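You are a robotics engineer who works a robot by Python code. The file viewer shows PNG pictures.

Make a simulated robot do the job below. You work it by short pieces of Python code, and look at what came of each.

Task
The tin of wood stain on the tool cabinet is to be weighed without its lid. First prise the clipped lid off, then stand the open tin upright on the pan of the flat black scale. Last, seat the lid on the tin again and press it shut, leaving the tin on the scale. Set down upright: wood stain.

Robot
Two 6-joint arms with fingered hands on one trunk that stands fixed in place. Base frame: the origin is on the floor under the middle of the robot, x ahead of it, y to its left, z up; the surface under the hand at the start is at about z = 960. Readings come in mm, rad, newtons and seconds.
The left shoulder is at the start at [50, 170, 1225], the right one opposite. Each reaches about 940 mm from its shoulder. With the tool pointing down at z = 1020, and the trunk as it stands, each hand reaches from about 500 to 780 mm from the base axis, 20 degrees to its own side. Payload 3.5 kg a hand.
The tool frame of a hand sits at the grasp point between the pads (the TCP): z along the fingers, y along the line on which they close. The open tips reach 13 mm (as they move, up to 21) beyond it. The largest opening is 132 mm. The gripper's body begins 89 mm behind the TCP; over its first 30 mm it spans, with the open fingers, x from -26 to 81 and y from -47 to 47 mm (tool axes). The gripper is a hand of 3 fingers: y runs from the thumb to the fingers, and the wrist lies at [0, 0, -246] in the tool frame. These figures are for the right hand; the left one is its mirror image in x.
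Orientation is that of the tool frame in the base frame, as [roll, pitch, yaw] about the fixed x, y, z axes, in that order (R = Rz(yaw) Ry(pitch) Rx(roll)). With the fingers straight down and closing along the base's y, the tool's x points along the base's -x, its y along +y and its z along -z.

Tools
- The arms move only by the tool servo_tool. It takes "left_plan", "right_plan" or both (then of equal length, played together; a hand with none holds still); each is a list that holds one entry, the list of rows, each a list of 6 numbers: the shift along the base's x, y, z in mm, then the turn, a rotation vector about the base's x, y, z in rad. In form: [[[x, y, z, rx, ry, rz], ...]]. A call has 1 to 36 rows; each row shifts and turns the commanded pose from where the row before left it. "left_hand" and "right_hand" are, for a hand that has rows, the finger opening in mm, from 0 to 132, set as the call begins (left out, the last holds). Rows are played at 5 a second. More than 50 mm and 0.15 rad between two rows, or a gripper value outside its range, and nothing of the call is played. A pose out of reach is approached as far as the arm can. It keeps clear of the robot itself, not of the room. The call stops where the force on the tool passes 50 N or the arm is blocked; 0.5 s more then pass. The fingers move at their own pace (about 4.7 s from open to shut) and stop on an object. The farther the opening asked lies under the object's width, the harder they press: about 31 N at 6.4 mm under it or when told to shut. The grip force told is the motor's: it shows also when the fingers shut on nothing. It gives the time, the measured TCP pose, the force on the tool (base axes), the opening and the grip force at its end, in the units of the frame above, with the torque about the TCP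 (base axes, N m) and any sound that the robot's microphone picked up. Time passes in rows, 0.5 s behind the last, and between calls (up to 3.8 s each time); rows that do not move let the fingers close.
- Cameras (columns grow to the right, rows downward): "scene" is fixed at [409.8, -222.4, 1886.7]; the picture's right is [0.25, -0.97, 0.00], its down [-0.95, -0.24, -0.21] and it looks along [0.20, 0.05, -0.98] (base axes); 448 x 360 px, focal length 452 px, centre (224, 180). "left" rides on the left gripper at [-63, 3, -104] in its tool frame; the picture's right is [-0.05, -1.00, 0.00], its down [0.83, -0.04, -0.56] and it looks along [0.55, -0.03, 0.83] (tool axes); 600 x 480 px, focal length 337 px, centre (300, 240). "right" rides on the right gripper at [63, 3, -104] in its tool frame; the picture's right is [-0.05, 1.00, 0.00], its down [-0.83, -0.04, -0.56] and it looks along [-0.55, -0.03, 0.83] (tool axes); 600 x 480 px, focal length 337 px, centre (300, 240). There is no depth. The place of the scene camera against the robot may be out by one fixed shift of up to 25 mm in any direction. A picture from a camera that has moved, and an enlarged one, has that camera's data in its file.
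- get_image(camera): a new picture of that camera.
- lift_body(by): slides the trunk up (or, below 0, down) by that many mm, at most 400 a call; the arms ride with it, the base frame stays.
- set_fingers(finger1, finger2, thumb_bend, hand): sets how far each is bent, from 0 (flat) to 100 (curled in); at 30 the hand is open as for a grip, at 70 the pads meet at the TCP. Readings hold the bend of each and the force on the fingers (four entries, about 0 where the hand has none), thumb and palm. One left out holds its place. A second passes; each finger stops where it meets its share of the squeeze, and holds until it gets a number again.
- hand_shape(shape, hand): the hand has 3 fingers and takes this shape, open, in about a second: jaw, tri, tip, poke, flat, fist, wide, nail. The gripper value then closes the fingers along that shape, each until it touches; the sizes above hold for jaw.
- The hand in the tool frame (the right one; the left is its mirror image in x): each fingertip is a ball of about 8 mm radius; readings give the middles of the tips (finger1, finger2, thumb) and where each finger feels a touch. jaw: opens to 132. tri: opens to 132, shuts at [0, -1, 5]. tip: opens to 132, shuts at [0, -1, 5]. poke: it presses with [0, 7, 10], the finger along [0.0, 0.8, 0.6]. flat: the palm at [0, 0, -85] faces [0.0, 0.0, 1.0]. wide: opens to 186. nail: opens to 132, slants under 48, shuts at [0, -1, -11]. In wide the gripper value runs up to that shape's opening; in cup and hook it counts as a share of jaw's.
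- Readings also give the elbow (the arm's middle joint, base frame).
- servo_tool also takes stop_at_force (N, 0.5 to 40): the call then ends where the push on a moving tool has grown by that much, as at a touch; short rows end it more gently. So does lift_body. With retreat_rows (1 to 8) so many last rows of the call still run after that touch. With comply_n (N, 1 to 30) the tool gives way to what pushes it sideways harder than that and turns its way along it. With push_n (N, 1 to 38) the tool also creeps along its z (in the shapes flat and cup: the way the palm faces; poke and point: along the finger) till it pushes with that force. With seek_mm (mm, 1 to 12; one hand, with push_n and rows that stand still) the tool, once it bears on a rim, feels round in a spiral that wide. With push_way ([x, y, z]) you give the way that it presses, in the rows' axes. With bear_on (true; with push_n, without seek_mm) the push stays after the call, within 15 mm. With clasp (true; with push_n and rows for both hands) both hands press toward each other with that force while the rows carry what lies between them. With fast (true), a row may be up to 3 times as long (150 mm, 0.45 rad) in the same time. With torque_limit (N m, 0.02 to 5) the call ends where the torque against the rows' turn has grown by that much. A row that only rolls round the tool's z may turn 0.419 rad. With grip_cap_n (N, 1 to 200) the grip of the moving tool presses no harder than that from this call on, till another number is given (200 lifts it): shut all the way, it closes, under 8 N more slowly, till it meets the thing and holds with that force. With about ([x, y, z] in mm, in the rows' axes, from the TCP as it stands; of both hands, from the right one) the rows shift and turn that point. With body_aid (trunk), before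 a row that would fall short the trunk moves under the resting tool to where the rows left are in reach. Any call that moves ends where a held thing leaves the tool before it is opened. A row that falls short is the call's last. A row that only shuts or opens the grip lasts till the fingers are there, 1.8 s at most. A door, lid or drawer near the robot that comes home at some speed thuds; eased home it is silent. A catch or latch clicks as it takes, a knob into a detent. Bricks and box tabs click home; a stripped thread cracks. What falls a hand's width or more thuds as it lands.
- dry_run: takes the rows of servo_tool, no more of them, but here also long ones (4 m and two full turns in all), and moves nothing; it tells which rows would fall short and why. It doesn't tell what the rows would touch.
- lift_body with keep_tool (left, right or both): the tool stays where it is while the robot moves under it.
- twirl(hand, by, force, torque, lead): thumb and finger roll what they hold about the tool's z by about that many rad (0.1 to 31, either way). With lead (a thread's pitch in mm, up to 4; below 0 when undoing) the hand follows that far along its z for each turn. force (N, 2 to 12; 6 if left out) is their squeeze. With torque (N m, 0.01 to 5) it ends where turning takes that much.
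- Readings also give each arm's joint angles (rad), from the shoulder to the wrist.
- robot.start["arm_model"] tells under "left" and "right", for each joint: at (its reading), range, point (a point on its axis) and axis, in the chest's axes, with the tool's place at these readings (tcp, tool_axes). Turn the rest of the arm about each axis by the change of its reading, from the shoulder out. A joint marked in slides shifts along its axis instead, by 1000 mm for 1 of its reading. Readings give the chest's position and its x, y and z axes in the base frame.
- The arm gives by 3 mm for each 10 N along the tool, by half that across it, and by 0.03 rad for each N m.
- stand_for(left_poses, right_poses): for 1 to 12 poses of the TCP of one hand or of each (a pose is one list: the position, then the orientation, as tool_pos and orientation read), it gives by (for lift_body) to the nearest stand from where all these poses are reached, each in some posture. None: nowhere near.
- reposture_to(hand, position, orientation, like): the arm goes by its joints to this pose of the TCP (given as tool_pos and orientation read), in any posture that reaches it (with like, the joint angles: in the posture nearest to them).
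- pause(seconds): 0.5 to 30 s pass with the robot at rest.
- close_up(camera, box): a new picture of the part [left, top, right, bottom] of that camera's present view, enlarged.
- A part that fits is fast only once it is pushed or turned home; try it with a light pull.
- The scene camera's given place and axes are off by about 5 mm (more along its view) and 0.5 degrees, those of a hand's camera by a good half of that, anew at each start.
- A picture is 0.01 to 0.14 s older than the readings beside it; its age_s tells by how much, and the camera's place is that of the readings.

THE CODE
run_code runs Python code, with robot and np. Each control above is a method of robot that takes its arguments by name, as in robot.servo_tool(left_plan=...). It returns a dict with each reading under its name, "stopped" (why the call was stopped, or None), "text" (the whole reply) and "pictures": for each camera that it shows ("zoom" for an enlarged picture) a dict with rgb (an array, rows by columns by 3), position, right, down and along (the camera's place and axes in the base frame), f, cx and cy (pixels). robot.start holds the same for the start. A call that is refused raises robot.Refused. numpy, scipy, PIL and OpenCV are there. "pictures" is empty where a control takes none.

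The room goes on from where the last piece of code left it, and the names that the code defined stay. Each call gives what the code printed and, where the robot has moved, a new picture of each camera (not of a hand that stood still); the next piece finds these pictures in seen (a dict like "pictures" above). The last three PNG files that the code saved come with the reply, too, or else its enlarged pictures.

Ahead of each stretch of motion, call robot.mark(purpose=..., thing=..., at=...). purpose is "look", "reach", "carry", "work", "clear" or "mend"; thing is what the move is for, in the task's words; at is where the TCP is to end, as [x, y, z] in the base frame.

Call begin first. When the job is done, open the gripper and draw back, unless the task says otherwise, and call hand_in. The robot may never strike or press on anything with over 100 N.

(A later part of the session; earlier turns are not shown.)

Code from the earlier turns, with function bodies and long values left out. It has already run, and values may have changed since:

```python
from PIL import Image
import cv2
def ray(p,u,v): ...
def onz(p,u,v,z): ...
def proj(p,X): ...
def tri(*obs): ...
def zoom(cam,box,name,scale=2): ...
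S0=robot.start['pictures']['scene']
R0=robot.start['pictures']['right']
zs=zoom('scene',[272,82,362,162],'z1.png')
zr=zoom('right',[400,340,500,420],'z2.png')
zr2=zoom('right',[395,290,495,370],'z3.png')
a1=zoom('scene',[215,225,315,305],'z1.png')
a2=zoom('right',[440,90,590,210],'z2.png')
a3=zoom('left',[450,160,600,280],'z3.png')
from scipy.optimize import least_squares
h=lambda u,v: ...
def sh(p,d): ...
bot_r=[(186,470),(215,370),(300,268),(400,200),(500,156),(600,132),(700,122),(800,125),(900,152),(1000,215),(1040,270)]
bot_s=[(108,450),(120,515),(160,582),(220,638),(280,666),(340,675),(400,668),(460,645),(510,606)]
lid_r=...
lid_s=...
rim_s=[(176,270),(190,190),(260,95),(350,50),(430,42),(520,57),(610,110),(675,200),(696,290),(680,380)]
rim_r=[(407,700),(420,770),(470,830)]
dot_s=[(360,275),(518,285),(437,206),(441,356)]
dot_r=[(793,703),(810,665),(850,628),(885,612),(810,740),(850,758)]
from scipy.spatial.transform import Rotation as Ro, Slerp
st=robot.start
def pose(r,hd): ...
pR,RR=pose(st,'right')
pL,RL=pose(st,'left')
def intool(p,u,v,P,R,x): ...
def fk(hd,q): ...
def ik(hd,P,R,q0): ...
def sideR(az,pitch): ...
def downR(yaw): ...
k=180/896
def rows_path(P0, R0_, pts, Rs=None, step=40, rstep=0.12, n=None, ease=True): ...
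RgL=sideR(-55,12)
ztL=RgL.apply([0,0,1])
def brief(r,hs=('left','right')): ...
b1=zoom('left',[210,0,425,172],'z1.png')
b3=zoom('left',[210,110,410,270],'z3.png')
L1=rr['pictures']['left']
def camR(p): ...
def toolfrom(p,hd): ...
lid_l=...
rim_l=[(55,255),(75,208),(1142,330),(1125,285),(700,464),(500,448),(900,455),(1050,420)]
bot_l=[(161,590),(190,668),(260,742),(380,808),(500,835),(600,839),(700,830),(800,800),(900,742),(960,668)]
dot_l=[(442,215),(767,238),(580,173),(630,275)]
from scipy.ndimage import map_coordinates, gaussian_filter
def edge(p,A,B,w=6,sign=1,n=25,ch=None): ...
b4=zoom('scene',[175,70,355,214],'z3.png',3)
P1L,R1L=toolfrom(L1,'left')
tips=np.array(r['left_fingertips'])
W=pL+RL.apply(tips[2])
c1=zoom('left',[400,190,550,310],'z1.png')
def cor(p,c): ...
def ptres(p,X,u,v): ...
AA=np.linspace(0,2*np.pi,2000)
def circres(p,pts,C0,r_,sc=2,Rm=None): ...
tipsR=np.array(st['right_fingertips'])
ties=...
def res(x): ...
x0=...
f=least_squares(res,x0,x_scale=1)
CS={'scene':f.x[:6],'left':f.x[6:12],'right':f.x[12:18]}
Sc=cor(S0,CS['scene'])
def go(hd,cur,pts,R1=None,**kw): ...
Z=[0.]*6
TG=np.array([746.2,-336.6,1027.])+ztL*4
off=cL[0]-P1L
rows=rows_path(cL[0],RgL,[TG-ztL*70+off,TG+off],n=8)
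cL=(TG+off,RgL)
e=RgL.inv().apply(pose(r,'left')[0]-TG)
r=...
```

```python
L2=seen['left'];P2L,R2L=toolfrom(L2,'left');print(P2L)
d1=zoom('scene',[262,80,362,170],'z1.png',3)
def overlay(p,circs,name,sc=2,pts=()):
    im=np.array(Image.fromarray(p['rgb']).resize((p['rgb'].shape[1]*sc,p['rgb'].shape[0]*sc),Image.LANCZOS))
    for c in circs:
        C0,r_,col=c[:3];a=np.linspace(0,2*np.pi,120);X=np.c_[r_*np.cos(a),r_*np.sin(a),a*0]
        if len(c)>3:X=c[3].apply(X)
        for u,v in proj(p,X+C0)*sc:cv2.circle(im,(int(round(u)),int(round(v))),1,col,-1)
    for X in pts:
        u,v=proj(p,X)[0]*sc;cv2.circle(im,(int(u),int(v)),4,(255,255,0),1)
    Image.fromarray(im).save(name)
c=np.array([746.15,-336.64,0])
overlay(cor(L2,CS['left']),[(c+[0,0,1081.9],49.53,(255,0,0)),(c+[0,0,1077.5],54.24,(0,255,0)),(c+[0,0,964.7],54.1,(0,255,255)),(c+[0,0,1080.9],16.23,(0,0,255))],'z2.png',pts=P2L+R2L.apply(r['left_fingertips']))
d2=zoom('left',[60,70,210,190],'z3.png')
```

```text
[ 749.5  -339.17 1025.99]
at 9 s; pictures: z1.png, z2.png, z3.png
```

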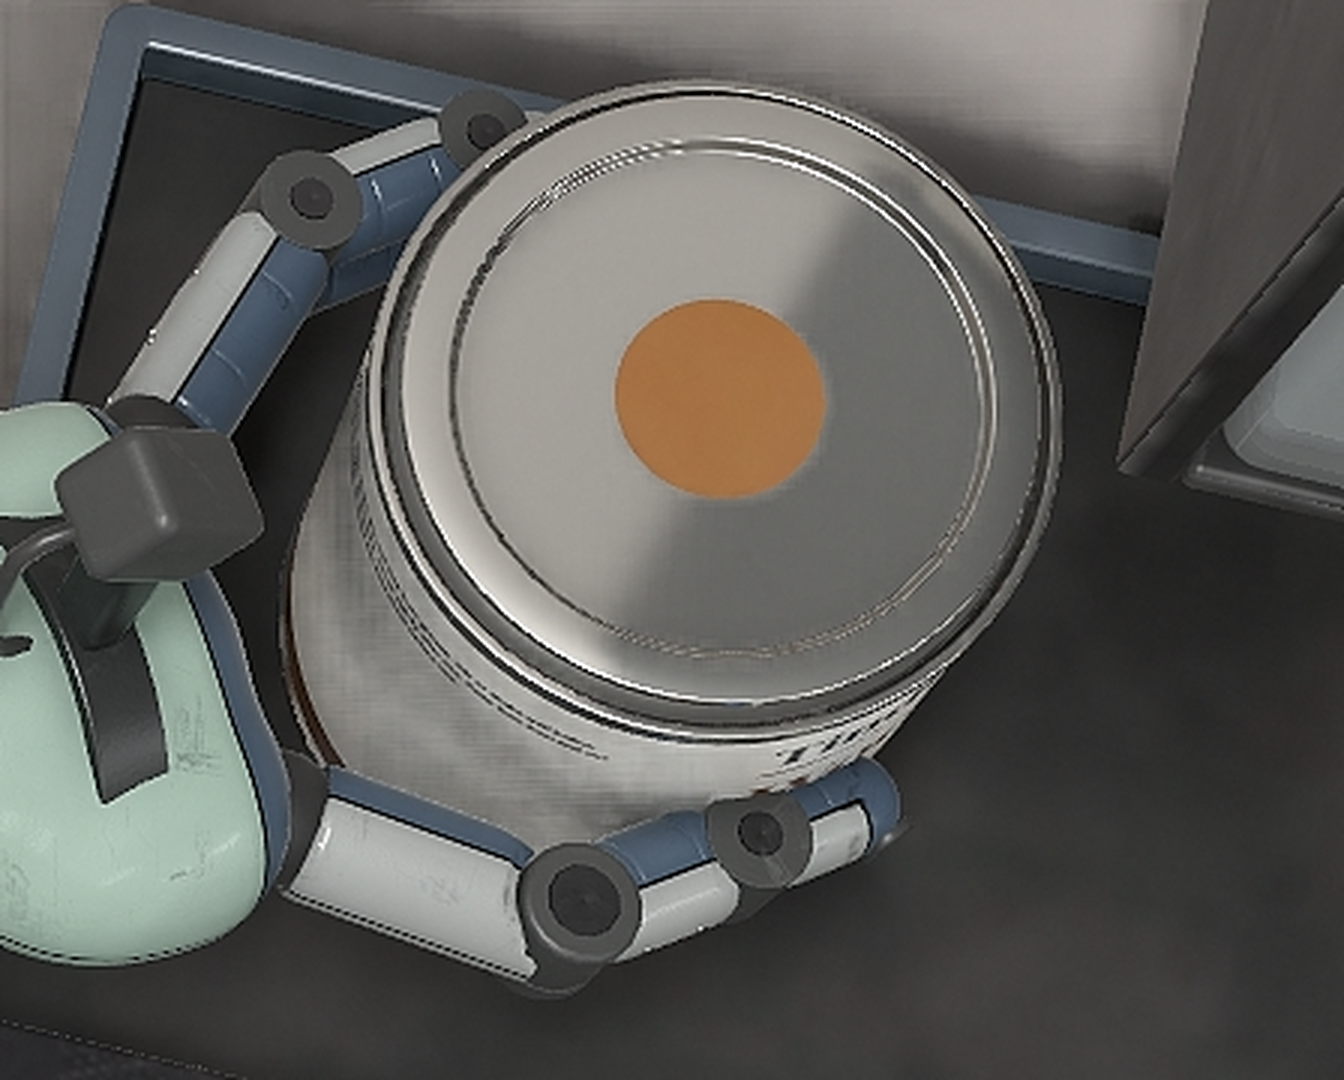

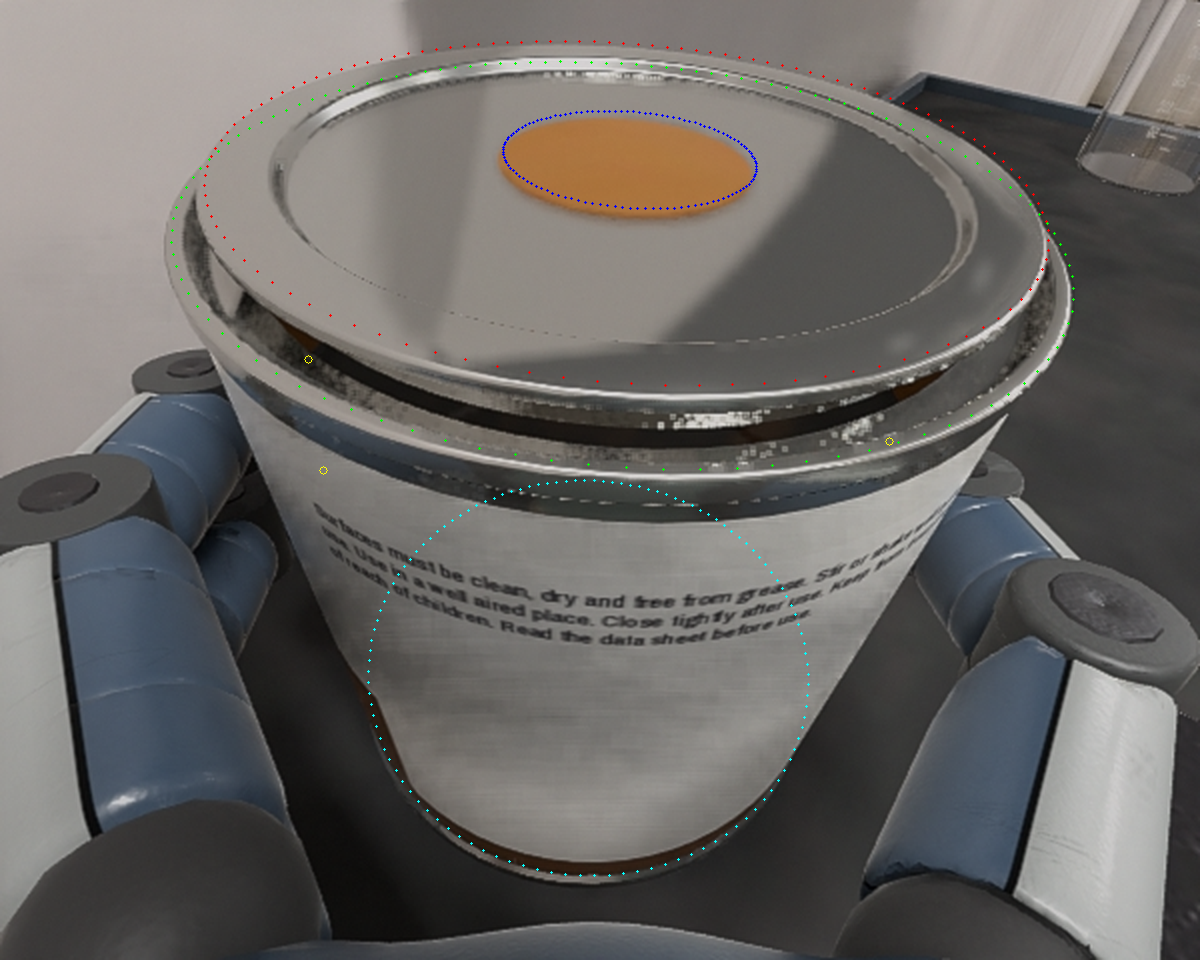

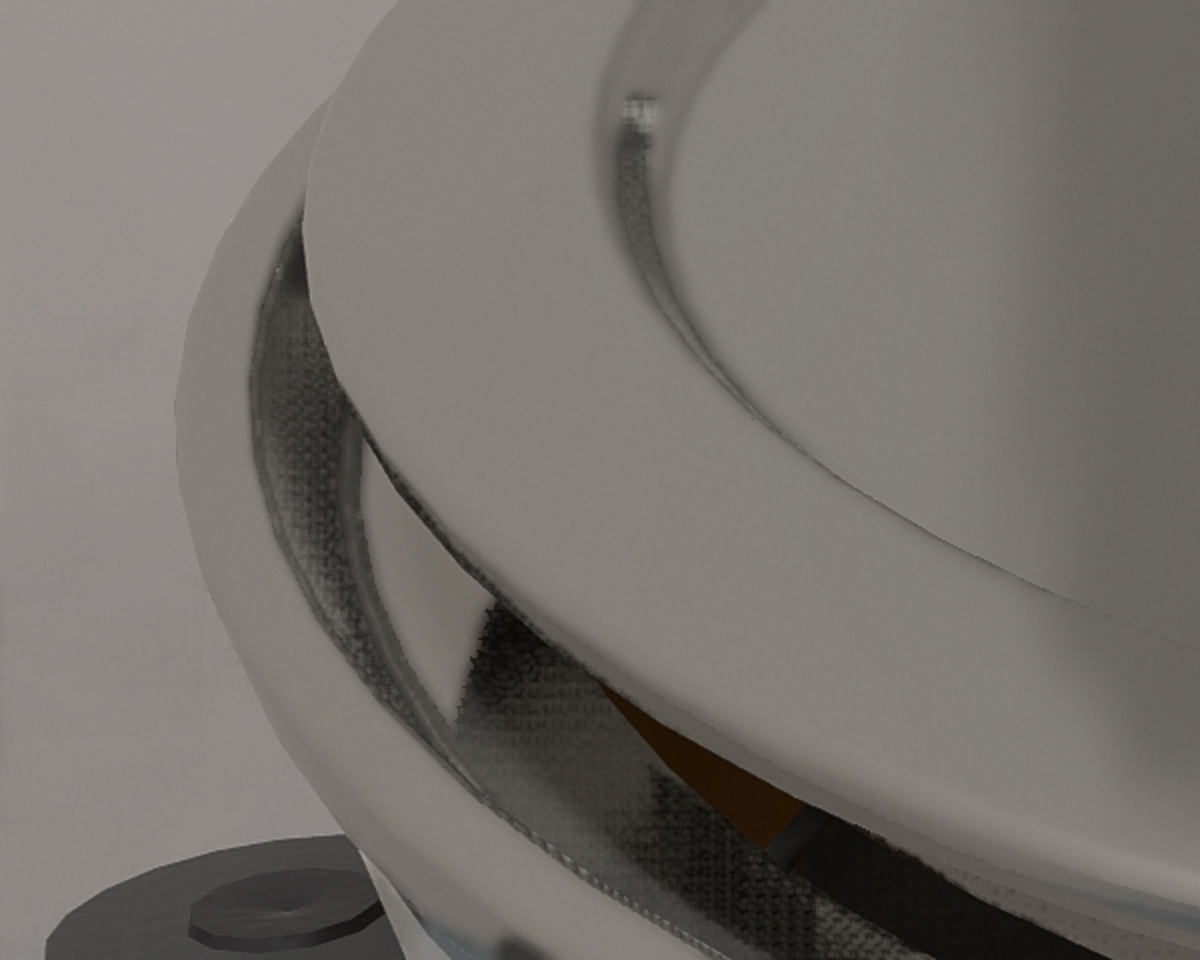

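```python
print('thumb tip seen',intool(cor(d1,CS['scene']),858/3,808/3,P2L,R2L,0),'joint',intool(cor(d1,CS['scene']),760/3,830/3,P2L,R2L,-11),intool(cor(d1,CS['scene']),484/3,130/3,P2L,R2L,-22))
TinInL=R2L.inv().apply(np.array([746.2,-335.8,1081.5])-P2L);print(TinInL)
dest=cL[0]+np.array([548-746.2,-313+335.8,38])
up=cL[0]+[0,0,22]
rows=go('left',cL,[up,cL[0]+[-25,3,42],cL[0]+[-90,10,44],dest],n=13)
robot.mark(purpose='carry',thing='tin of wood stain',at=[float(x) for x in dest])
r=robot.servo_tool(left_plan=[rows]);cL=(dest,RgL)
brief(r,['left'])
```

```text
thumb tip seen [ -0.   -59.64   7.7 ] joint [-11.   -60.05 -16.41] [-22.    62.33 -16.13]
[-53.32  -0.91 -16.12]
t 11.9 stopped None
left {'tool_pos': [551.6, -318.8, 1062.5], 'orientation': [-3.138, 1.362, 2.191], 'contact_force': [0.6, 0.4, -9.1], 'torque': [-0.04, -0.07, 0.02], 'opening': 95.3, 'grasp_force': 26.2, 'shape': 'jaw', 'bend': [42.0, 41.0, 41.0], 'finger forces': [13.8, 14.7, 0.1, 0.1, 28.5, 0.0], 'fingertips': [[-12.3, 54.5, 5.3], [11.8, 56.3, 5.1], [0.2, -58.4, 4.5]], 'touch': [[-11.1, 51.4, 0.8], [12.1, 51.1, 5.2], [-0.1, -53.5, -4.8]], 'joint angles': [-0.675, 1.339, 0.0, 0.058, 1.627, -0.276, -0.117]}
{"left joints allow a turn about the tool's z of": [2.967, -3.142], 'trunk travel left (down, up)': [-710.0, 0.0], 'chest position': [1.0, -0.3, 1224.7]}
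at 12 s; pictures: scene, left
```

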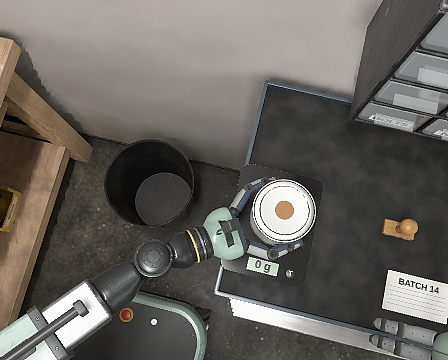

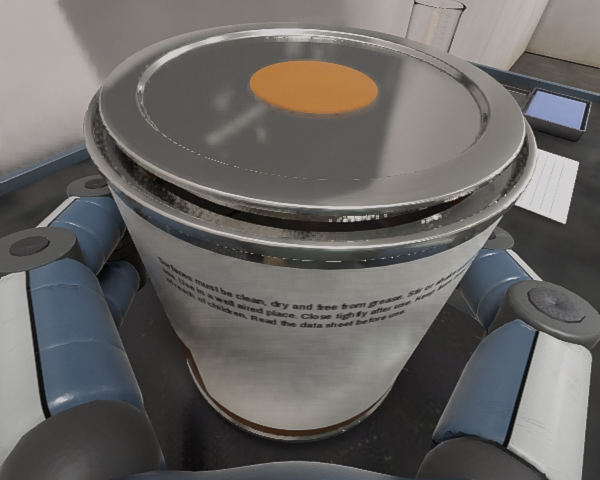

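```python
L3=robot.get_image(camera='left')['pictures']['left'];P3L,R3L=toolfrom(L3,'left');print(P3L,(R3L*R2L.inv()).as_rotvec()*1000)
print('lid by FK',P3L+R3L.apply(TinInL))
e1=zoom('scene',[235,168,335,248],'z1.png',3)
def dotpts(p,n=24):
    im=p['rgb'].astype(float);m=gaussian_filter((im[...,0]-im[...,2])/(im.sum(2)+30),0.7)
    mask=((m>0.17)&(im[...,0]>100)).astype(np.uint8)
    cs,_=cv2.findContours(mask,cv2.RETR_EXTERNAL,cv2.CHAIN_APPROX_NONE);c=max(cs,key=cv2.contourArea)[:,0,:]+0.5
    el=cv2.fitEllipse(c.astype(np.float32));return c[::max(1,len(c)//n)],el
for nm,p in dict(L2=L2,L3=L3,e1=e1,d1=d1).items():print(nm,dotpts(p)[1])
def fitdot(obs,x0,rd=16.3):
    def f(x):return np.concatenate([circres(p,pts,x[:3],x[3],1) for p,pts in obs])
    s=least_squares(f,np.r_[x0,rd]);return s.x,s.fun.std()
print(fitdot([(cor(L2,CS['left']),dotpts(L2)[0]),(cor(d1,CS['scene']),dotpts(d1)[0])],[746,-336,1080]))
print(fitdot([(cor(L3,CS['left']),dotpts(L3)[0]),(cor(e1,CS['scene']),dotpts(e1)[0])],[548,-313,1117]))
Image.fromarray(np.dstack([L2['rgb'].mean(2),L3['rgb'].mean(2),L3['rgb'].mean(2)]).astype(np.uint8)).resize((1200,960),Image.LANCZOS).save('z2.png')
e3=zoom('left',[70,0,550,384],'z3.png')
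```

```text
[ 553.02 -318.47 1062.97] [-1.76 -1.09 -0.94]
lid by FK [ 549.66 -314.99 1118.47]
L2 ((312.4866027832031, 84.39923858642578), (48.10956954956055, 125.94033813476562), 94.4642333984375)
L3 ((313.5694274902344, 87.44044494628906), (51.42893600463867, 126.79833221435547), 94.42290496826172)
e1 ((221.89877319335938, 189.6072998046875), (80.66322326660156, 82.6993408203125), 126.7664566040039)
d1 ((239.7553253173828, 132.80589294433594), (63.88249206542969, 68.30343627929688), 108.7918930053711)
(array([ 746.58, -336.7 , 1079.59,   15.88]), np.float64(0.18590889268559055))
(array([ 548.66, -314.7 , 1116.55,   15.76]), np.float64(0.3362033127990892))
at 12 s; pictures: z1.png, z2.png, z3.png
```

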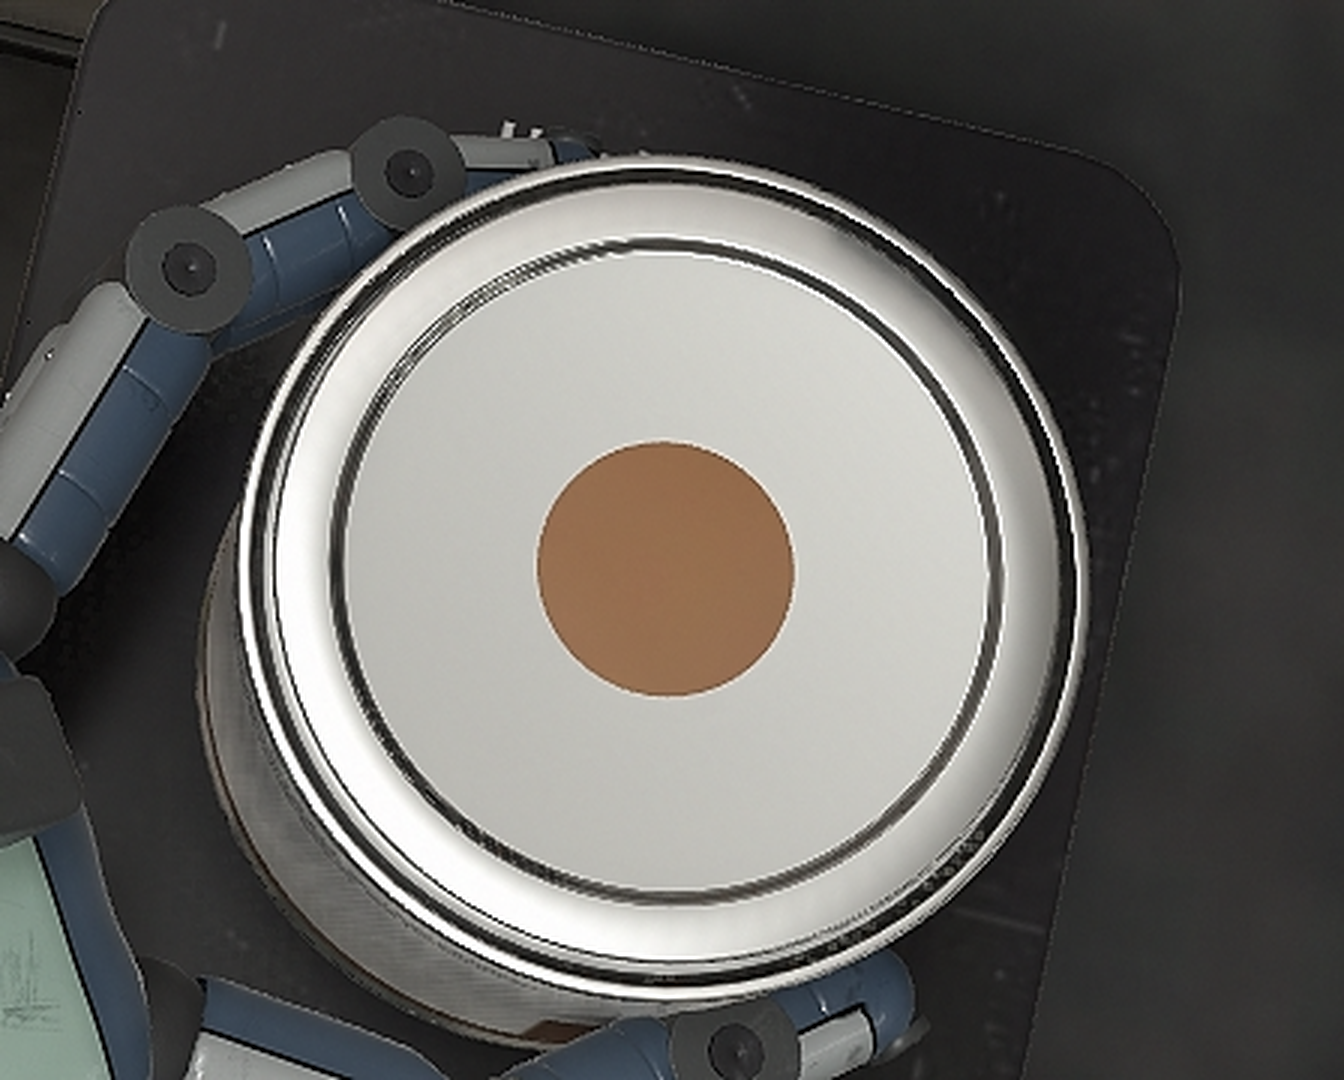

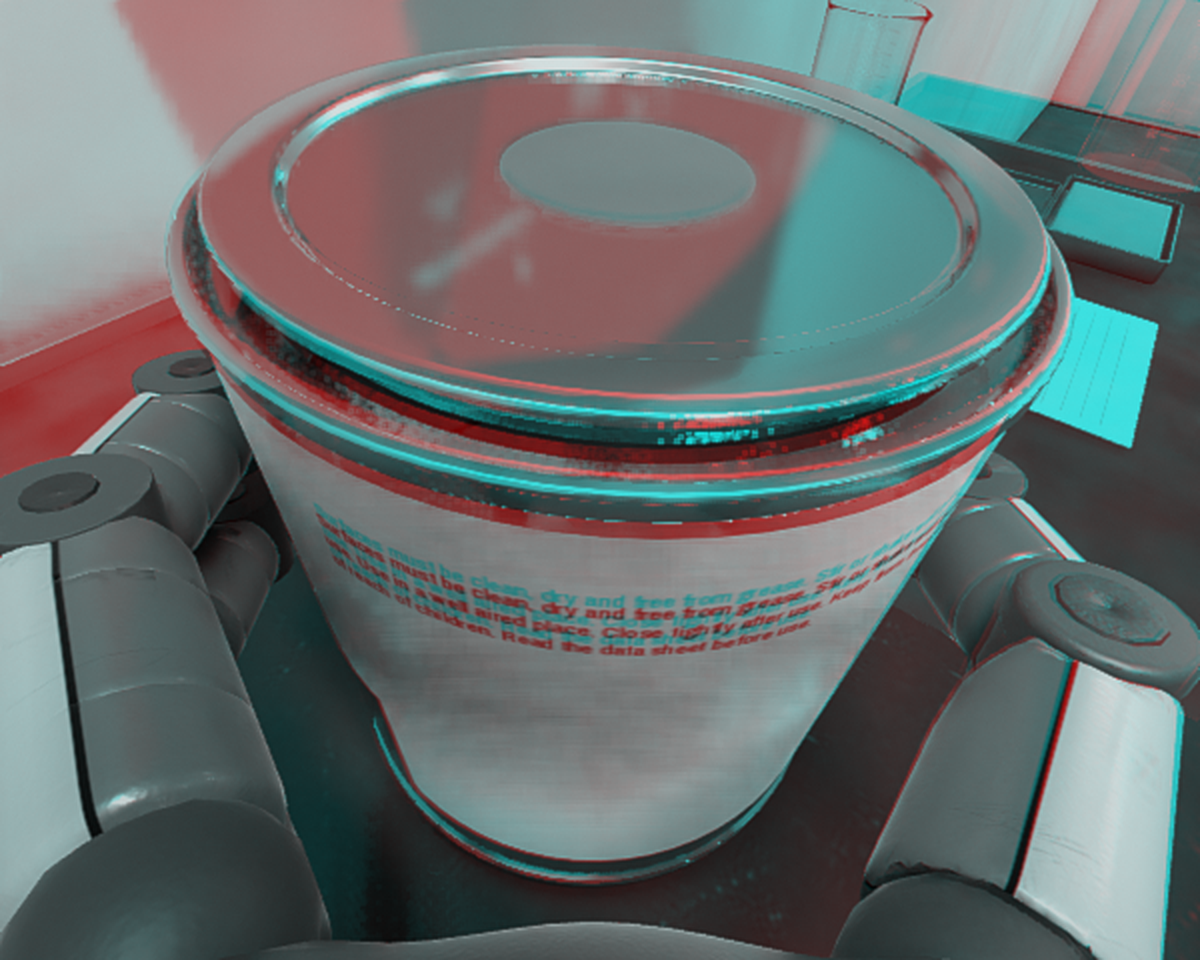

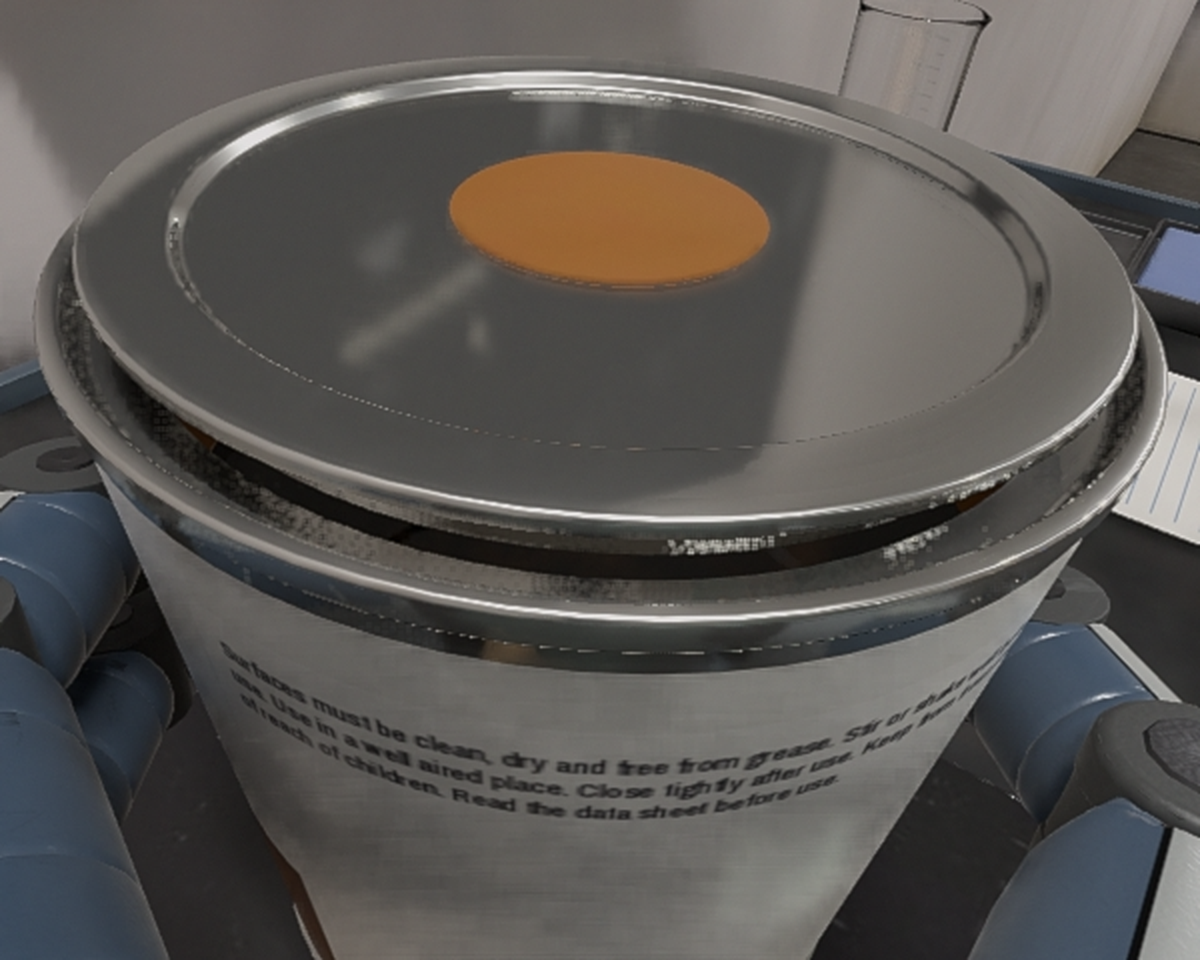

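```python
RgR=downR(-55)
cR=(np.array([396.1,-542.1,1218.]),RR)
tgt=np.array([548.7,-314.7,1146.])
rows=go('right',cR,[[500,-385,1208],[545,-320,1178],tgt],RgR,n=13)
print(robot.dry_run(right_plan=[rows+[[0,0,-25,0,0,0]]])['text'])
robot.mark(purpose='reach',thing='lid',at=[548.7,-314.7,1126.])
r=robot.servo_tool(right_plan=[rows],left_plan=[[Z]*len(rows)],right_hand=105,left_hand=75)
cR=(tgt,RgR);brief(r)
```

```text
every row is in reach
right fingertips at the last pose, as now bent (base frame): [[601.0, -261.0, 1118.0], [615.0, -281.0, 1118.0], [486.0, -357.0, 1119.0]]
t 15.7 stopped None
left {'tool_pos': [551.6, -318.7, 1062.5], 'orientation': [-3.135, 1.361, 2.187], 'contact_force': [1.2, 0.1, -8.8], 'torque': [-0.01, -0.04, 0.03], 'opening': 95.3, 'grasp_force': 30.8, 'shape': 'jaw', 'bend': [42.0, 41.0, 41.0], 'finger forces': [16.0, 16.2, 0.0, 0.1, 32.4, 0.0], 'fingertips': [[-12.3, 54.5, 5.3], [11.8, 56.3, 5.1], [0.2, -58.4, 4.5]], 'touch': [[-11.0, 51.2, 1.8], [12.2, 50.2, 5.1], [0.7, -52.3, -4.5]], 'joint angles': [-0.675, 1.339, 0.0, 0.058, 1.627, -0.278, -0.117]}
right {'tool_pos': [547.2, -311.8, 1147.8], 'orientation': [3.138, 0.0, 2.182], 'contact_force': [0.3, 0.3, 0.1], 'torque': [0.01, 0.0, 0.03], 'opening': 104.0, 'grasp_force': 0.0, 'shape': 'jaw', 'bend': [38.0, 38.0, 39.0], 'finger forces': [0.0, 0.0, 0.1, 0.0, 0.0, 0.0], 'fingertips': [[12.1, 59.9, 4.8], [-12.3, 60.2, 4.5], [0.0, -62.2, 4.2]], 'joint angles': [0.278, 1.89, 0.0, 0.124, 0.002, -1.888, -0.888]}
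{"left joints allow a turn about the tool's z of": [2.967, -3.142], "right joints allow a turn about the tool's z of": [3.84, -2.094], 'trunk travel left (down, up)': [-710.0, 0.0], 'chest position': [-0.5, -0.8, 1224.2]}
at 16 s; pictures: scene, right
```

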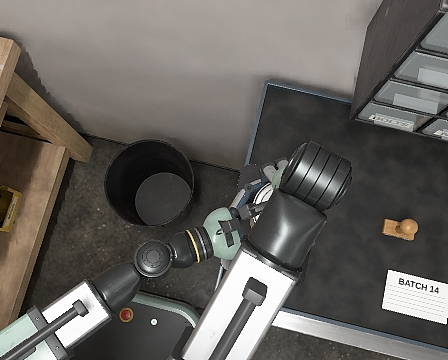

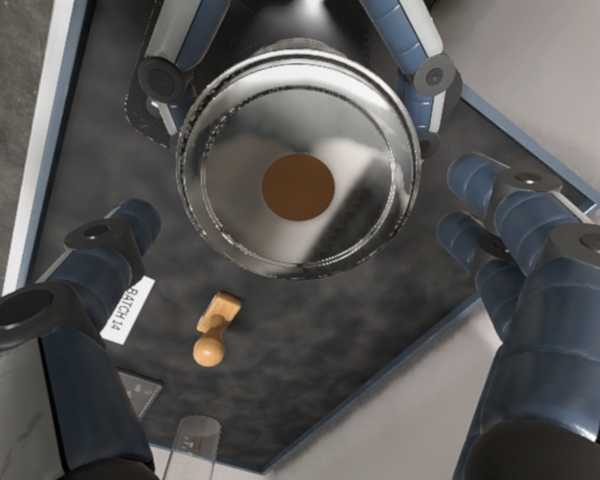

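```python
def snap():
    l=robot.get_image(camera='left')['pictures']['left'];rr_=robot.get_image(camera='right')['pictures']['right']
    return l,rr_,toolfrom(l,'left'),toolfrom(rr_,'right')
def dotpts(p,n=24,thr=0.17,mn=60):
    im=p['rgb'].astype(float);m=gaussian_filter((im[...,0]-im[...,2])/(im.sum(2)+30),0.7)
    mask=((m>thr)&(im[...,0]>mn)).astype(np.uint8)
    cs,_=cv2.findContours(mask,cv2.RETR_EXTERNAL,cv2.CHAIN_APPROX_NONE);c=max(cs,key=cv2.contourArea)[:,0,:]+0.5
    el=cv2.fitEllipse(c.astype(np.float32));return c[::max(1,len(c)//n)],el
L4,R4,(PL,RLn),(PR,RRn)=snap();print(PL,PR,(RRn*RgR.inv()).as_rotvec()*1000)
print(dotpts(L4)[1],dotpts(R4)[1])
x,s=fitdot([(cor(L4,CS['left']),dotpts(L4)[0]),(cor(R4,CS['right']),dotpts(R4)[0])],[548,-313,1117]);print(x,s,RRn.inv().apply(x[:3]-PR))
c=x[:3]
circs=[(c+[0,0,1.5],49.6,(255,0,0)),(c+[0,0,-3],54.24,(0,255,0)),(c,16,(0,0,255))]
W=PR+RRn.apply(r['right_fingertips'])
overlay(cor(L4,CS['left']),circs,'z1.png',pts=W)
overlay(cor(R4,CS['right']),circs,'z2.png',pts=W)
g1=zoom('right',[150,40,450,280],'z3.png')
```

```text
[ 553.02 -318.34 1062.98] [ 547.95 -312.51 1147.76] [ 2.76 -2.21  1.53]
((312.99127197265625, 87.59508514404297), (51.08430099487305, 125.71028900146484), 94.51132202148438) ((298.1342468261719, 187.4359893798828), (64.97795104980469, 70.49596405029297), 93.2253189086914)
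[ 548.59 -314.54 1116.53   15.81] 0.34165721929376763 [-2.06 -0.75 31.22]
at 16 s; pictures: z1.png, z2.png, z3.png
```

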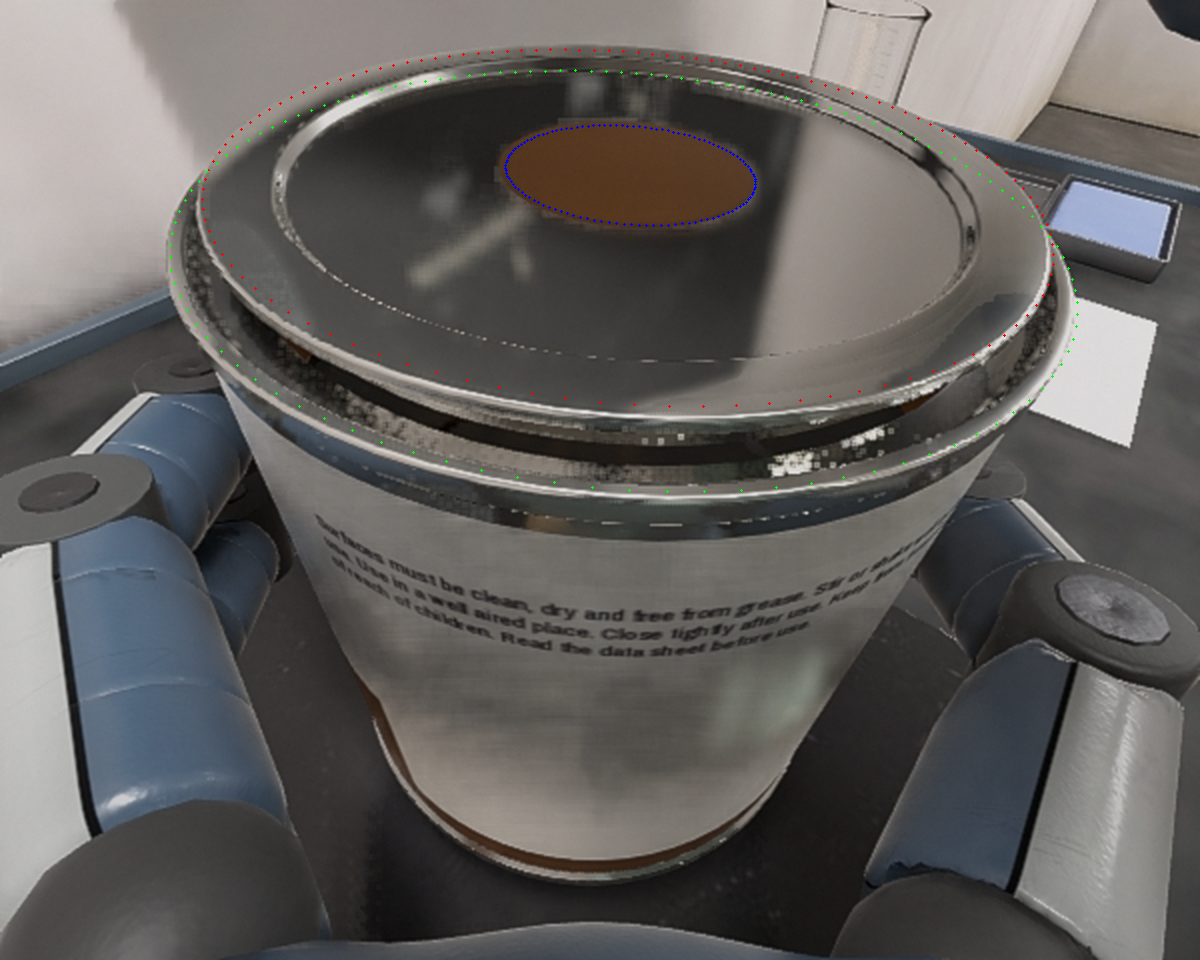

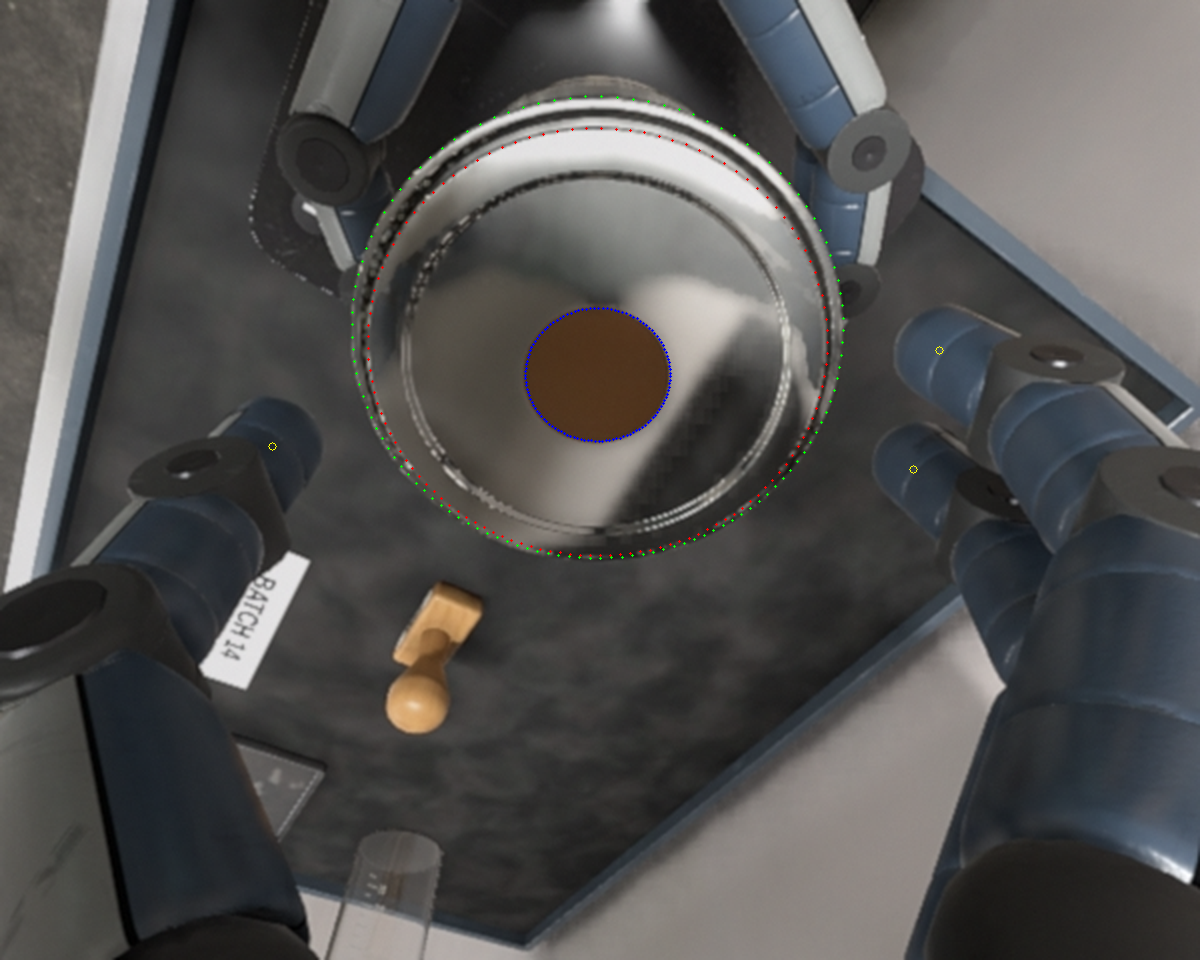

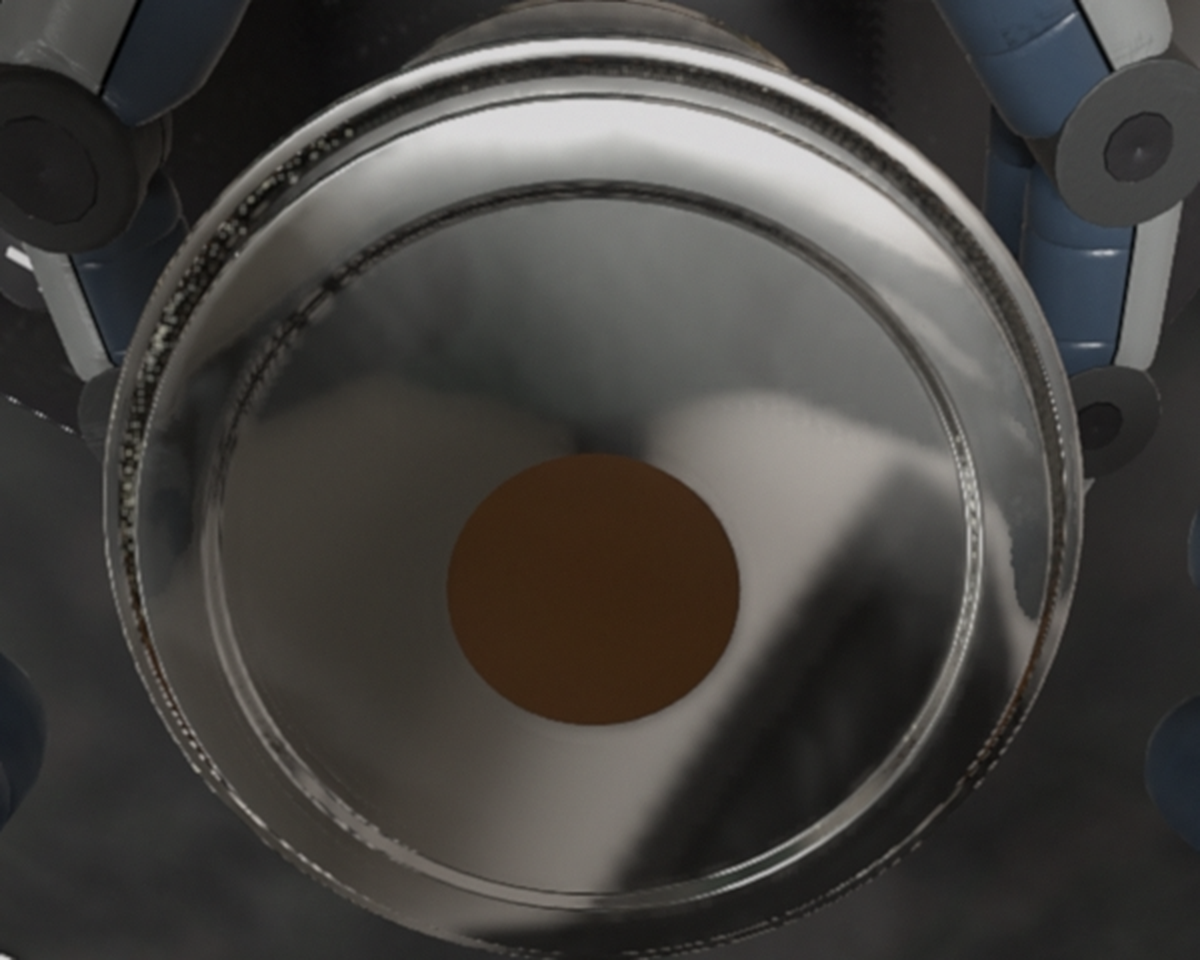

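```python
d=c-PR
rows=[[d[0]/2,d[1]/2,-5,0,0,0],[d[0]/2,d[1]/2,-6,0,0,0],[0,0,-4,0,0,0],[0,0,-2.5,0,0,0]]+[[0,0,-1,0,0,0]]*9
rows=[[float(v) for v in q] for q in rows]
robot.mark(purpose='reach',thing='lid',at=[548.6,-314.5,1124.])
r=robot.servo_tool(right_plan=[rows],right_hand=101,stop_at_force=2.5)
brief(r)
L5,R5,(PL,RLn),(PR,RRn)=snap();print(PL,PR)
g1=zoom('left',[20,20,170,140],'z1.png');g2=zoom('left',[450,40,600,160],'z2.png')
Image.fromarray(L5['rgb']).resize((1200,960),Image.LANCZOS).save('z3.png')
```

```text
t 18.8 stopped None
left {'tool_pos': [551.8, -318.6, 1062.4], 'orientation': [-3.134, 1.361, 2.19], 'contact_force': [0.4, -0.2, -9.5], 'torque': [-0.06, -0.01, 0.0], 'opening': 95.3, 'grasp_force': 30.8, 'shape': 'jaw', 'bend': [42.0, 41.0, 41.0], 'finger forces': [16.3, 16.5, 0.0, 0.0, 32.3, 0.0], 'fingertips': [[-12.3, 54.5, 5.3], [11.8, 56.3, 5.1], [0.2, -58.4, 4.5]], 'touch': [[-11.7, 51.1, 1.1], [12.1, 50.2, 4.6], [-0.1, -53.0, -4.1]], 'joint angles': [-0.675, 1.339, 0.0, 0.058, 1.628, -0.278, -0.117]}
right {'tool_pos': [549.9, -316.3, 1121.1], 'orientation': [3.14, 0.0, 2.182], 'contact_force': [-0.6, -0.7, 1.0], 'torque': [0.04, 0.02, -0.02], 'opening': 100.8, 'grasp_force': 0.0, 'shape': 'jaw', 'bend': [39.0, 40.0, 40.0], 'finger forces': [0.2, 0.1, 0.1, 0.1, 0.9, 0.0], 'fingertips': [[12.3, 58.6, 4.8], [-11.8, 56.6, 4.1], [-0.1, -60.6, 4.5]], 'touch': [None, None, [1.6, -52.3, 5.1]], 'joint angles': [0.283, 1.841, 0.0, 0.117, 0.002, -1.84, -0.894]}
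{"right joints allow a turn about the tool's z of": [3.84, -2.094], 'trunk travel left (down, up)': [-710.0, 0.0], 'chest position': [-0.5, -0.8, 1224.2]}
[ 553.11 -318.27 1062.9 ] [ 549.68 -315.61 1121.  ]
at 19 s; pictures: scene, right, z1.png, z2.png, z3.png
```

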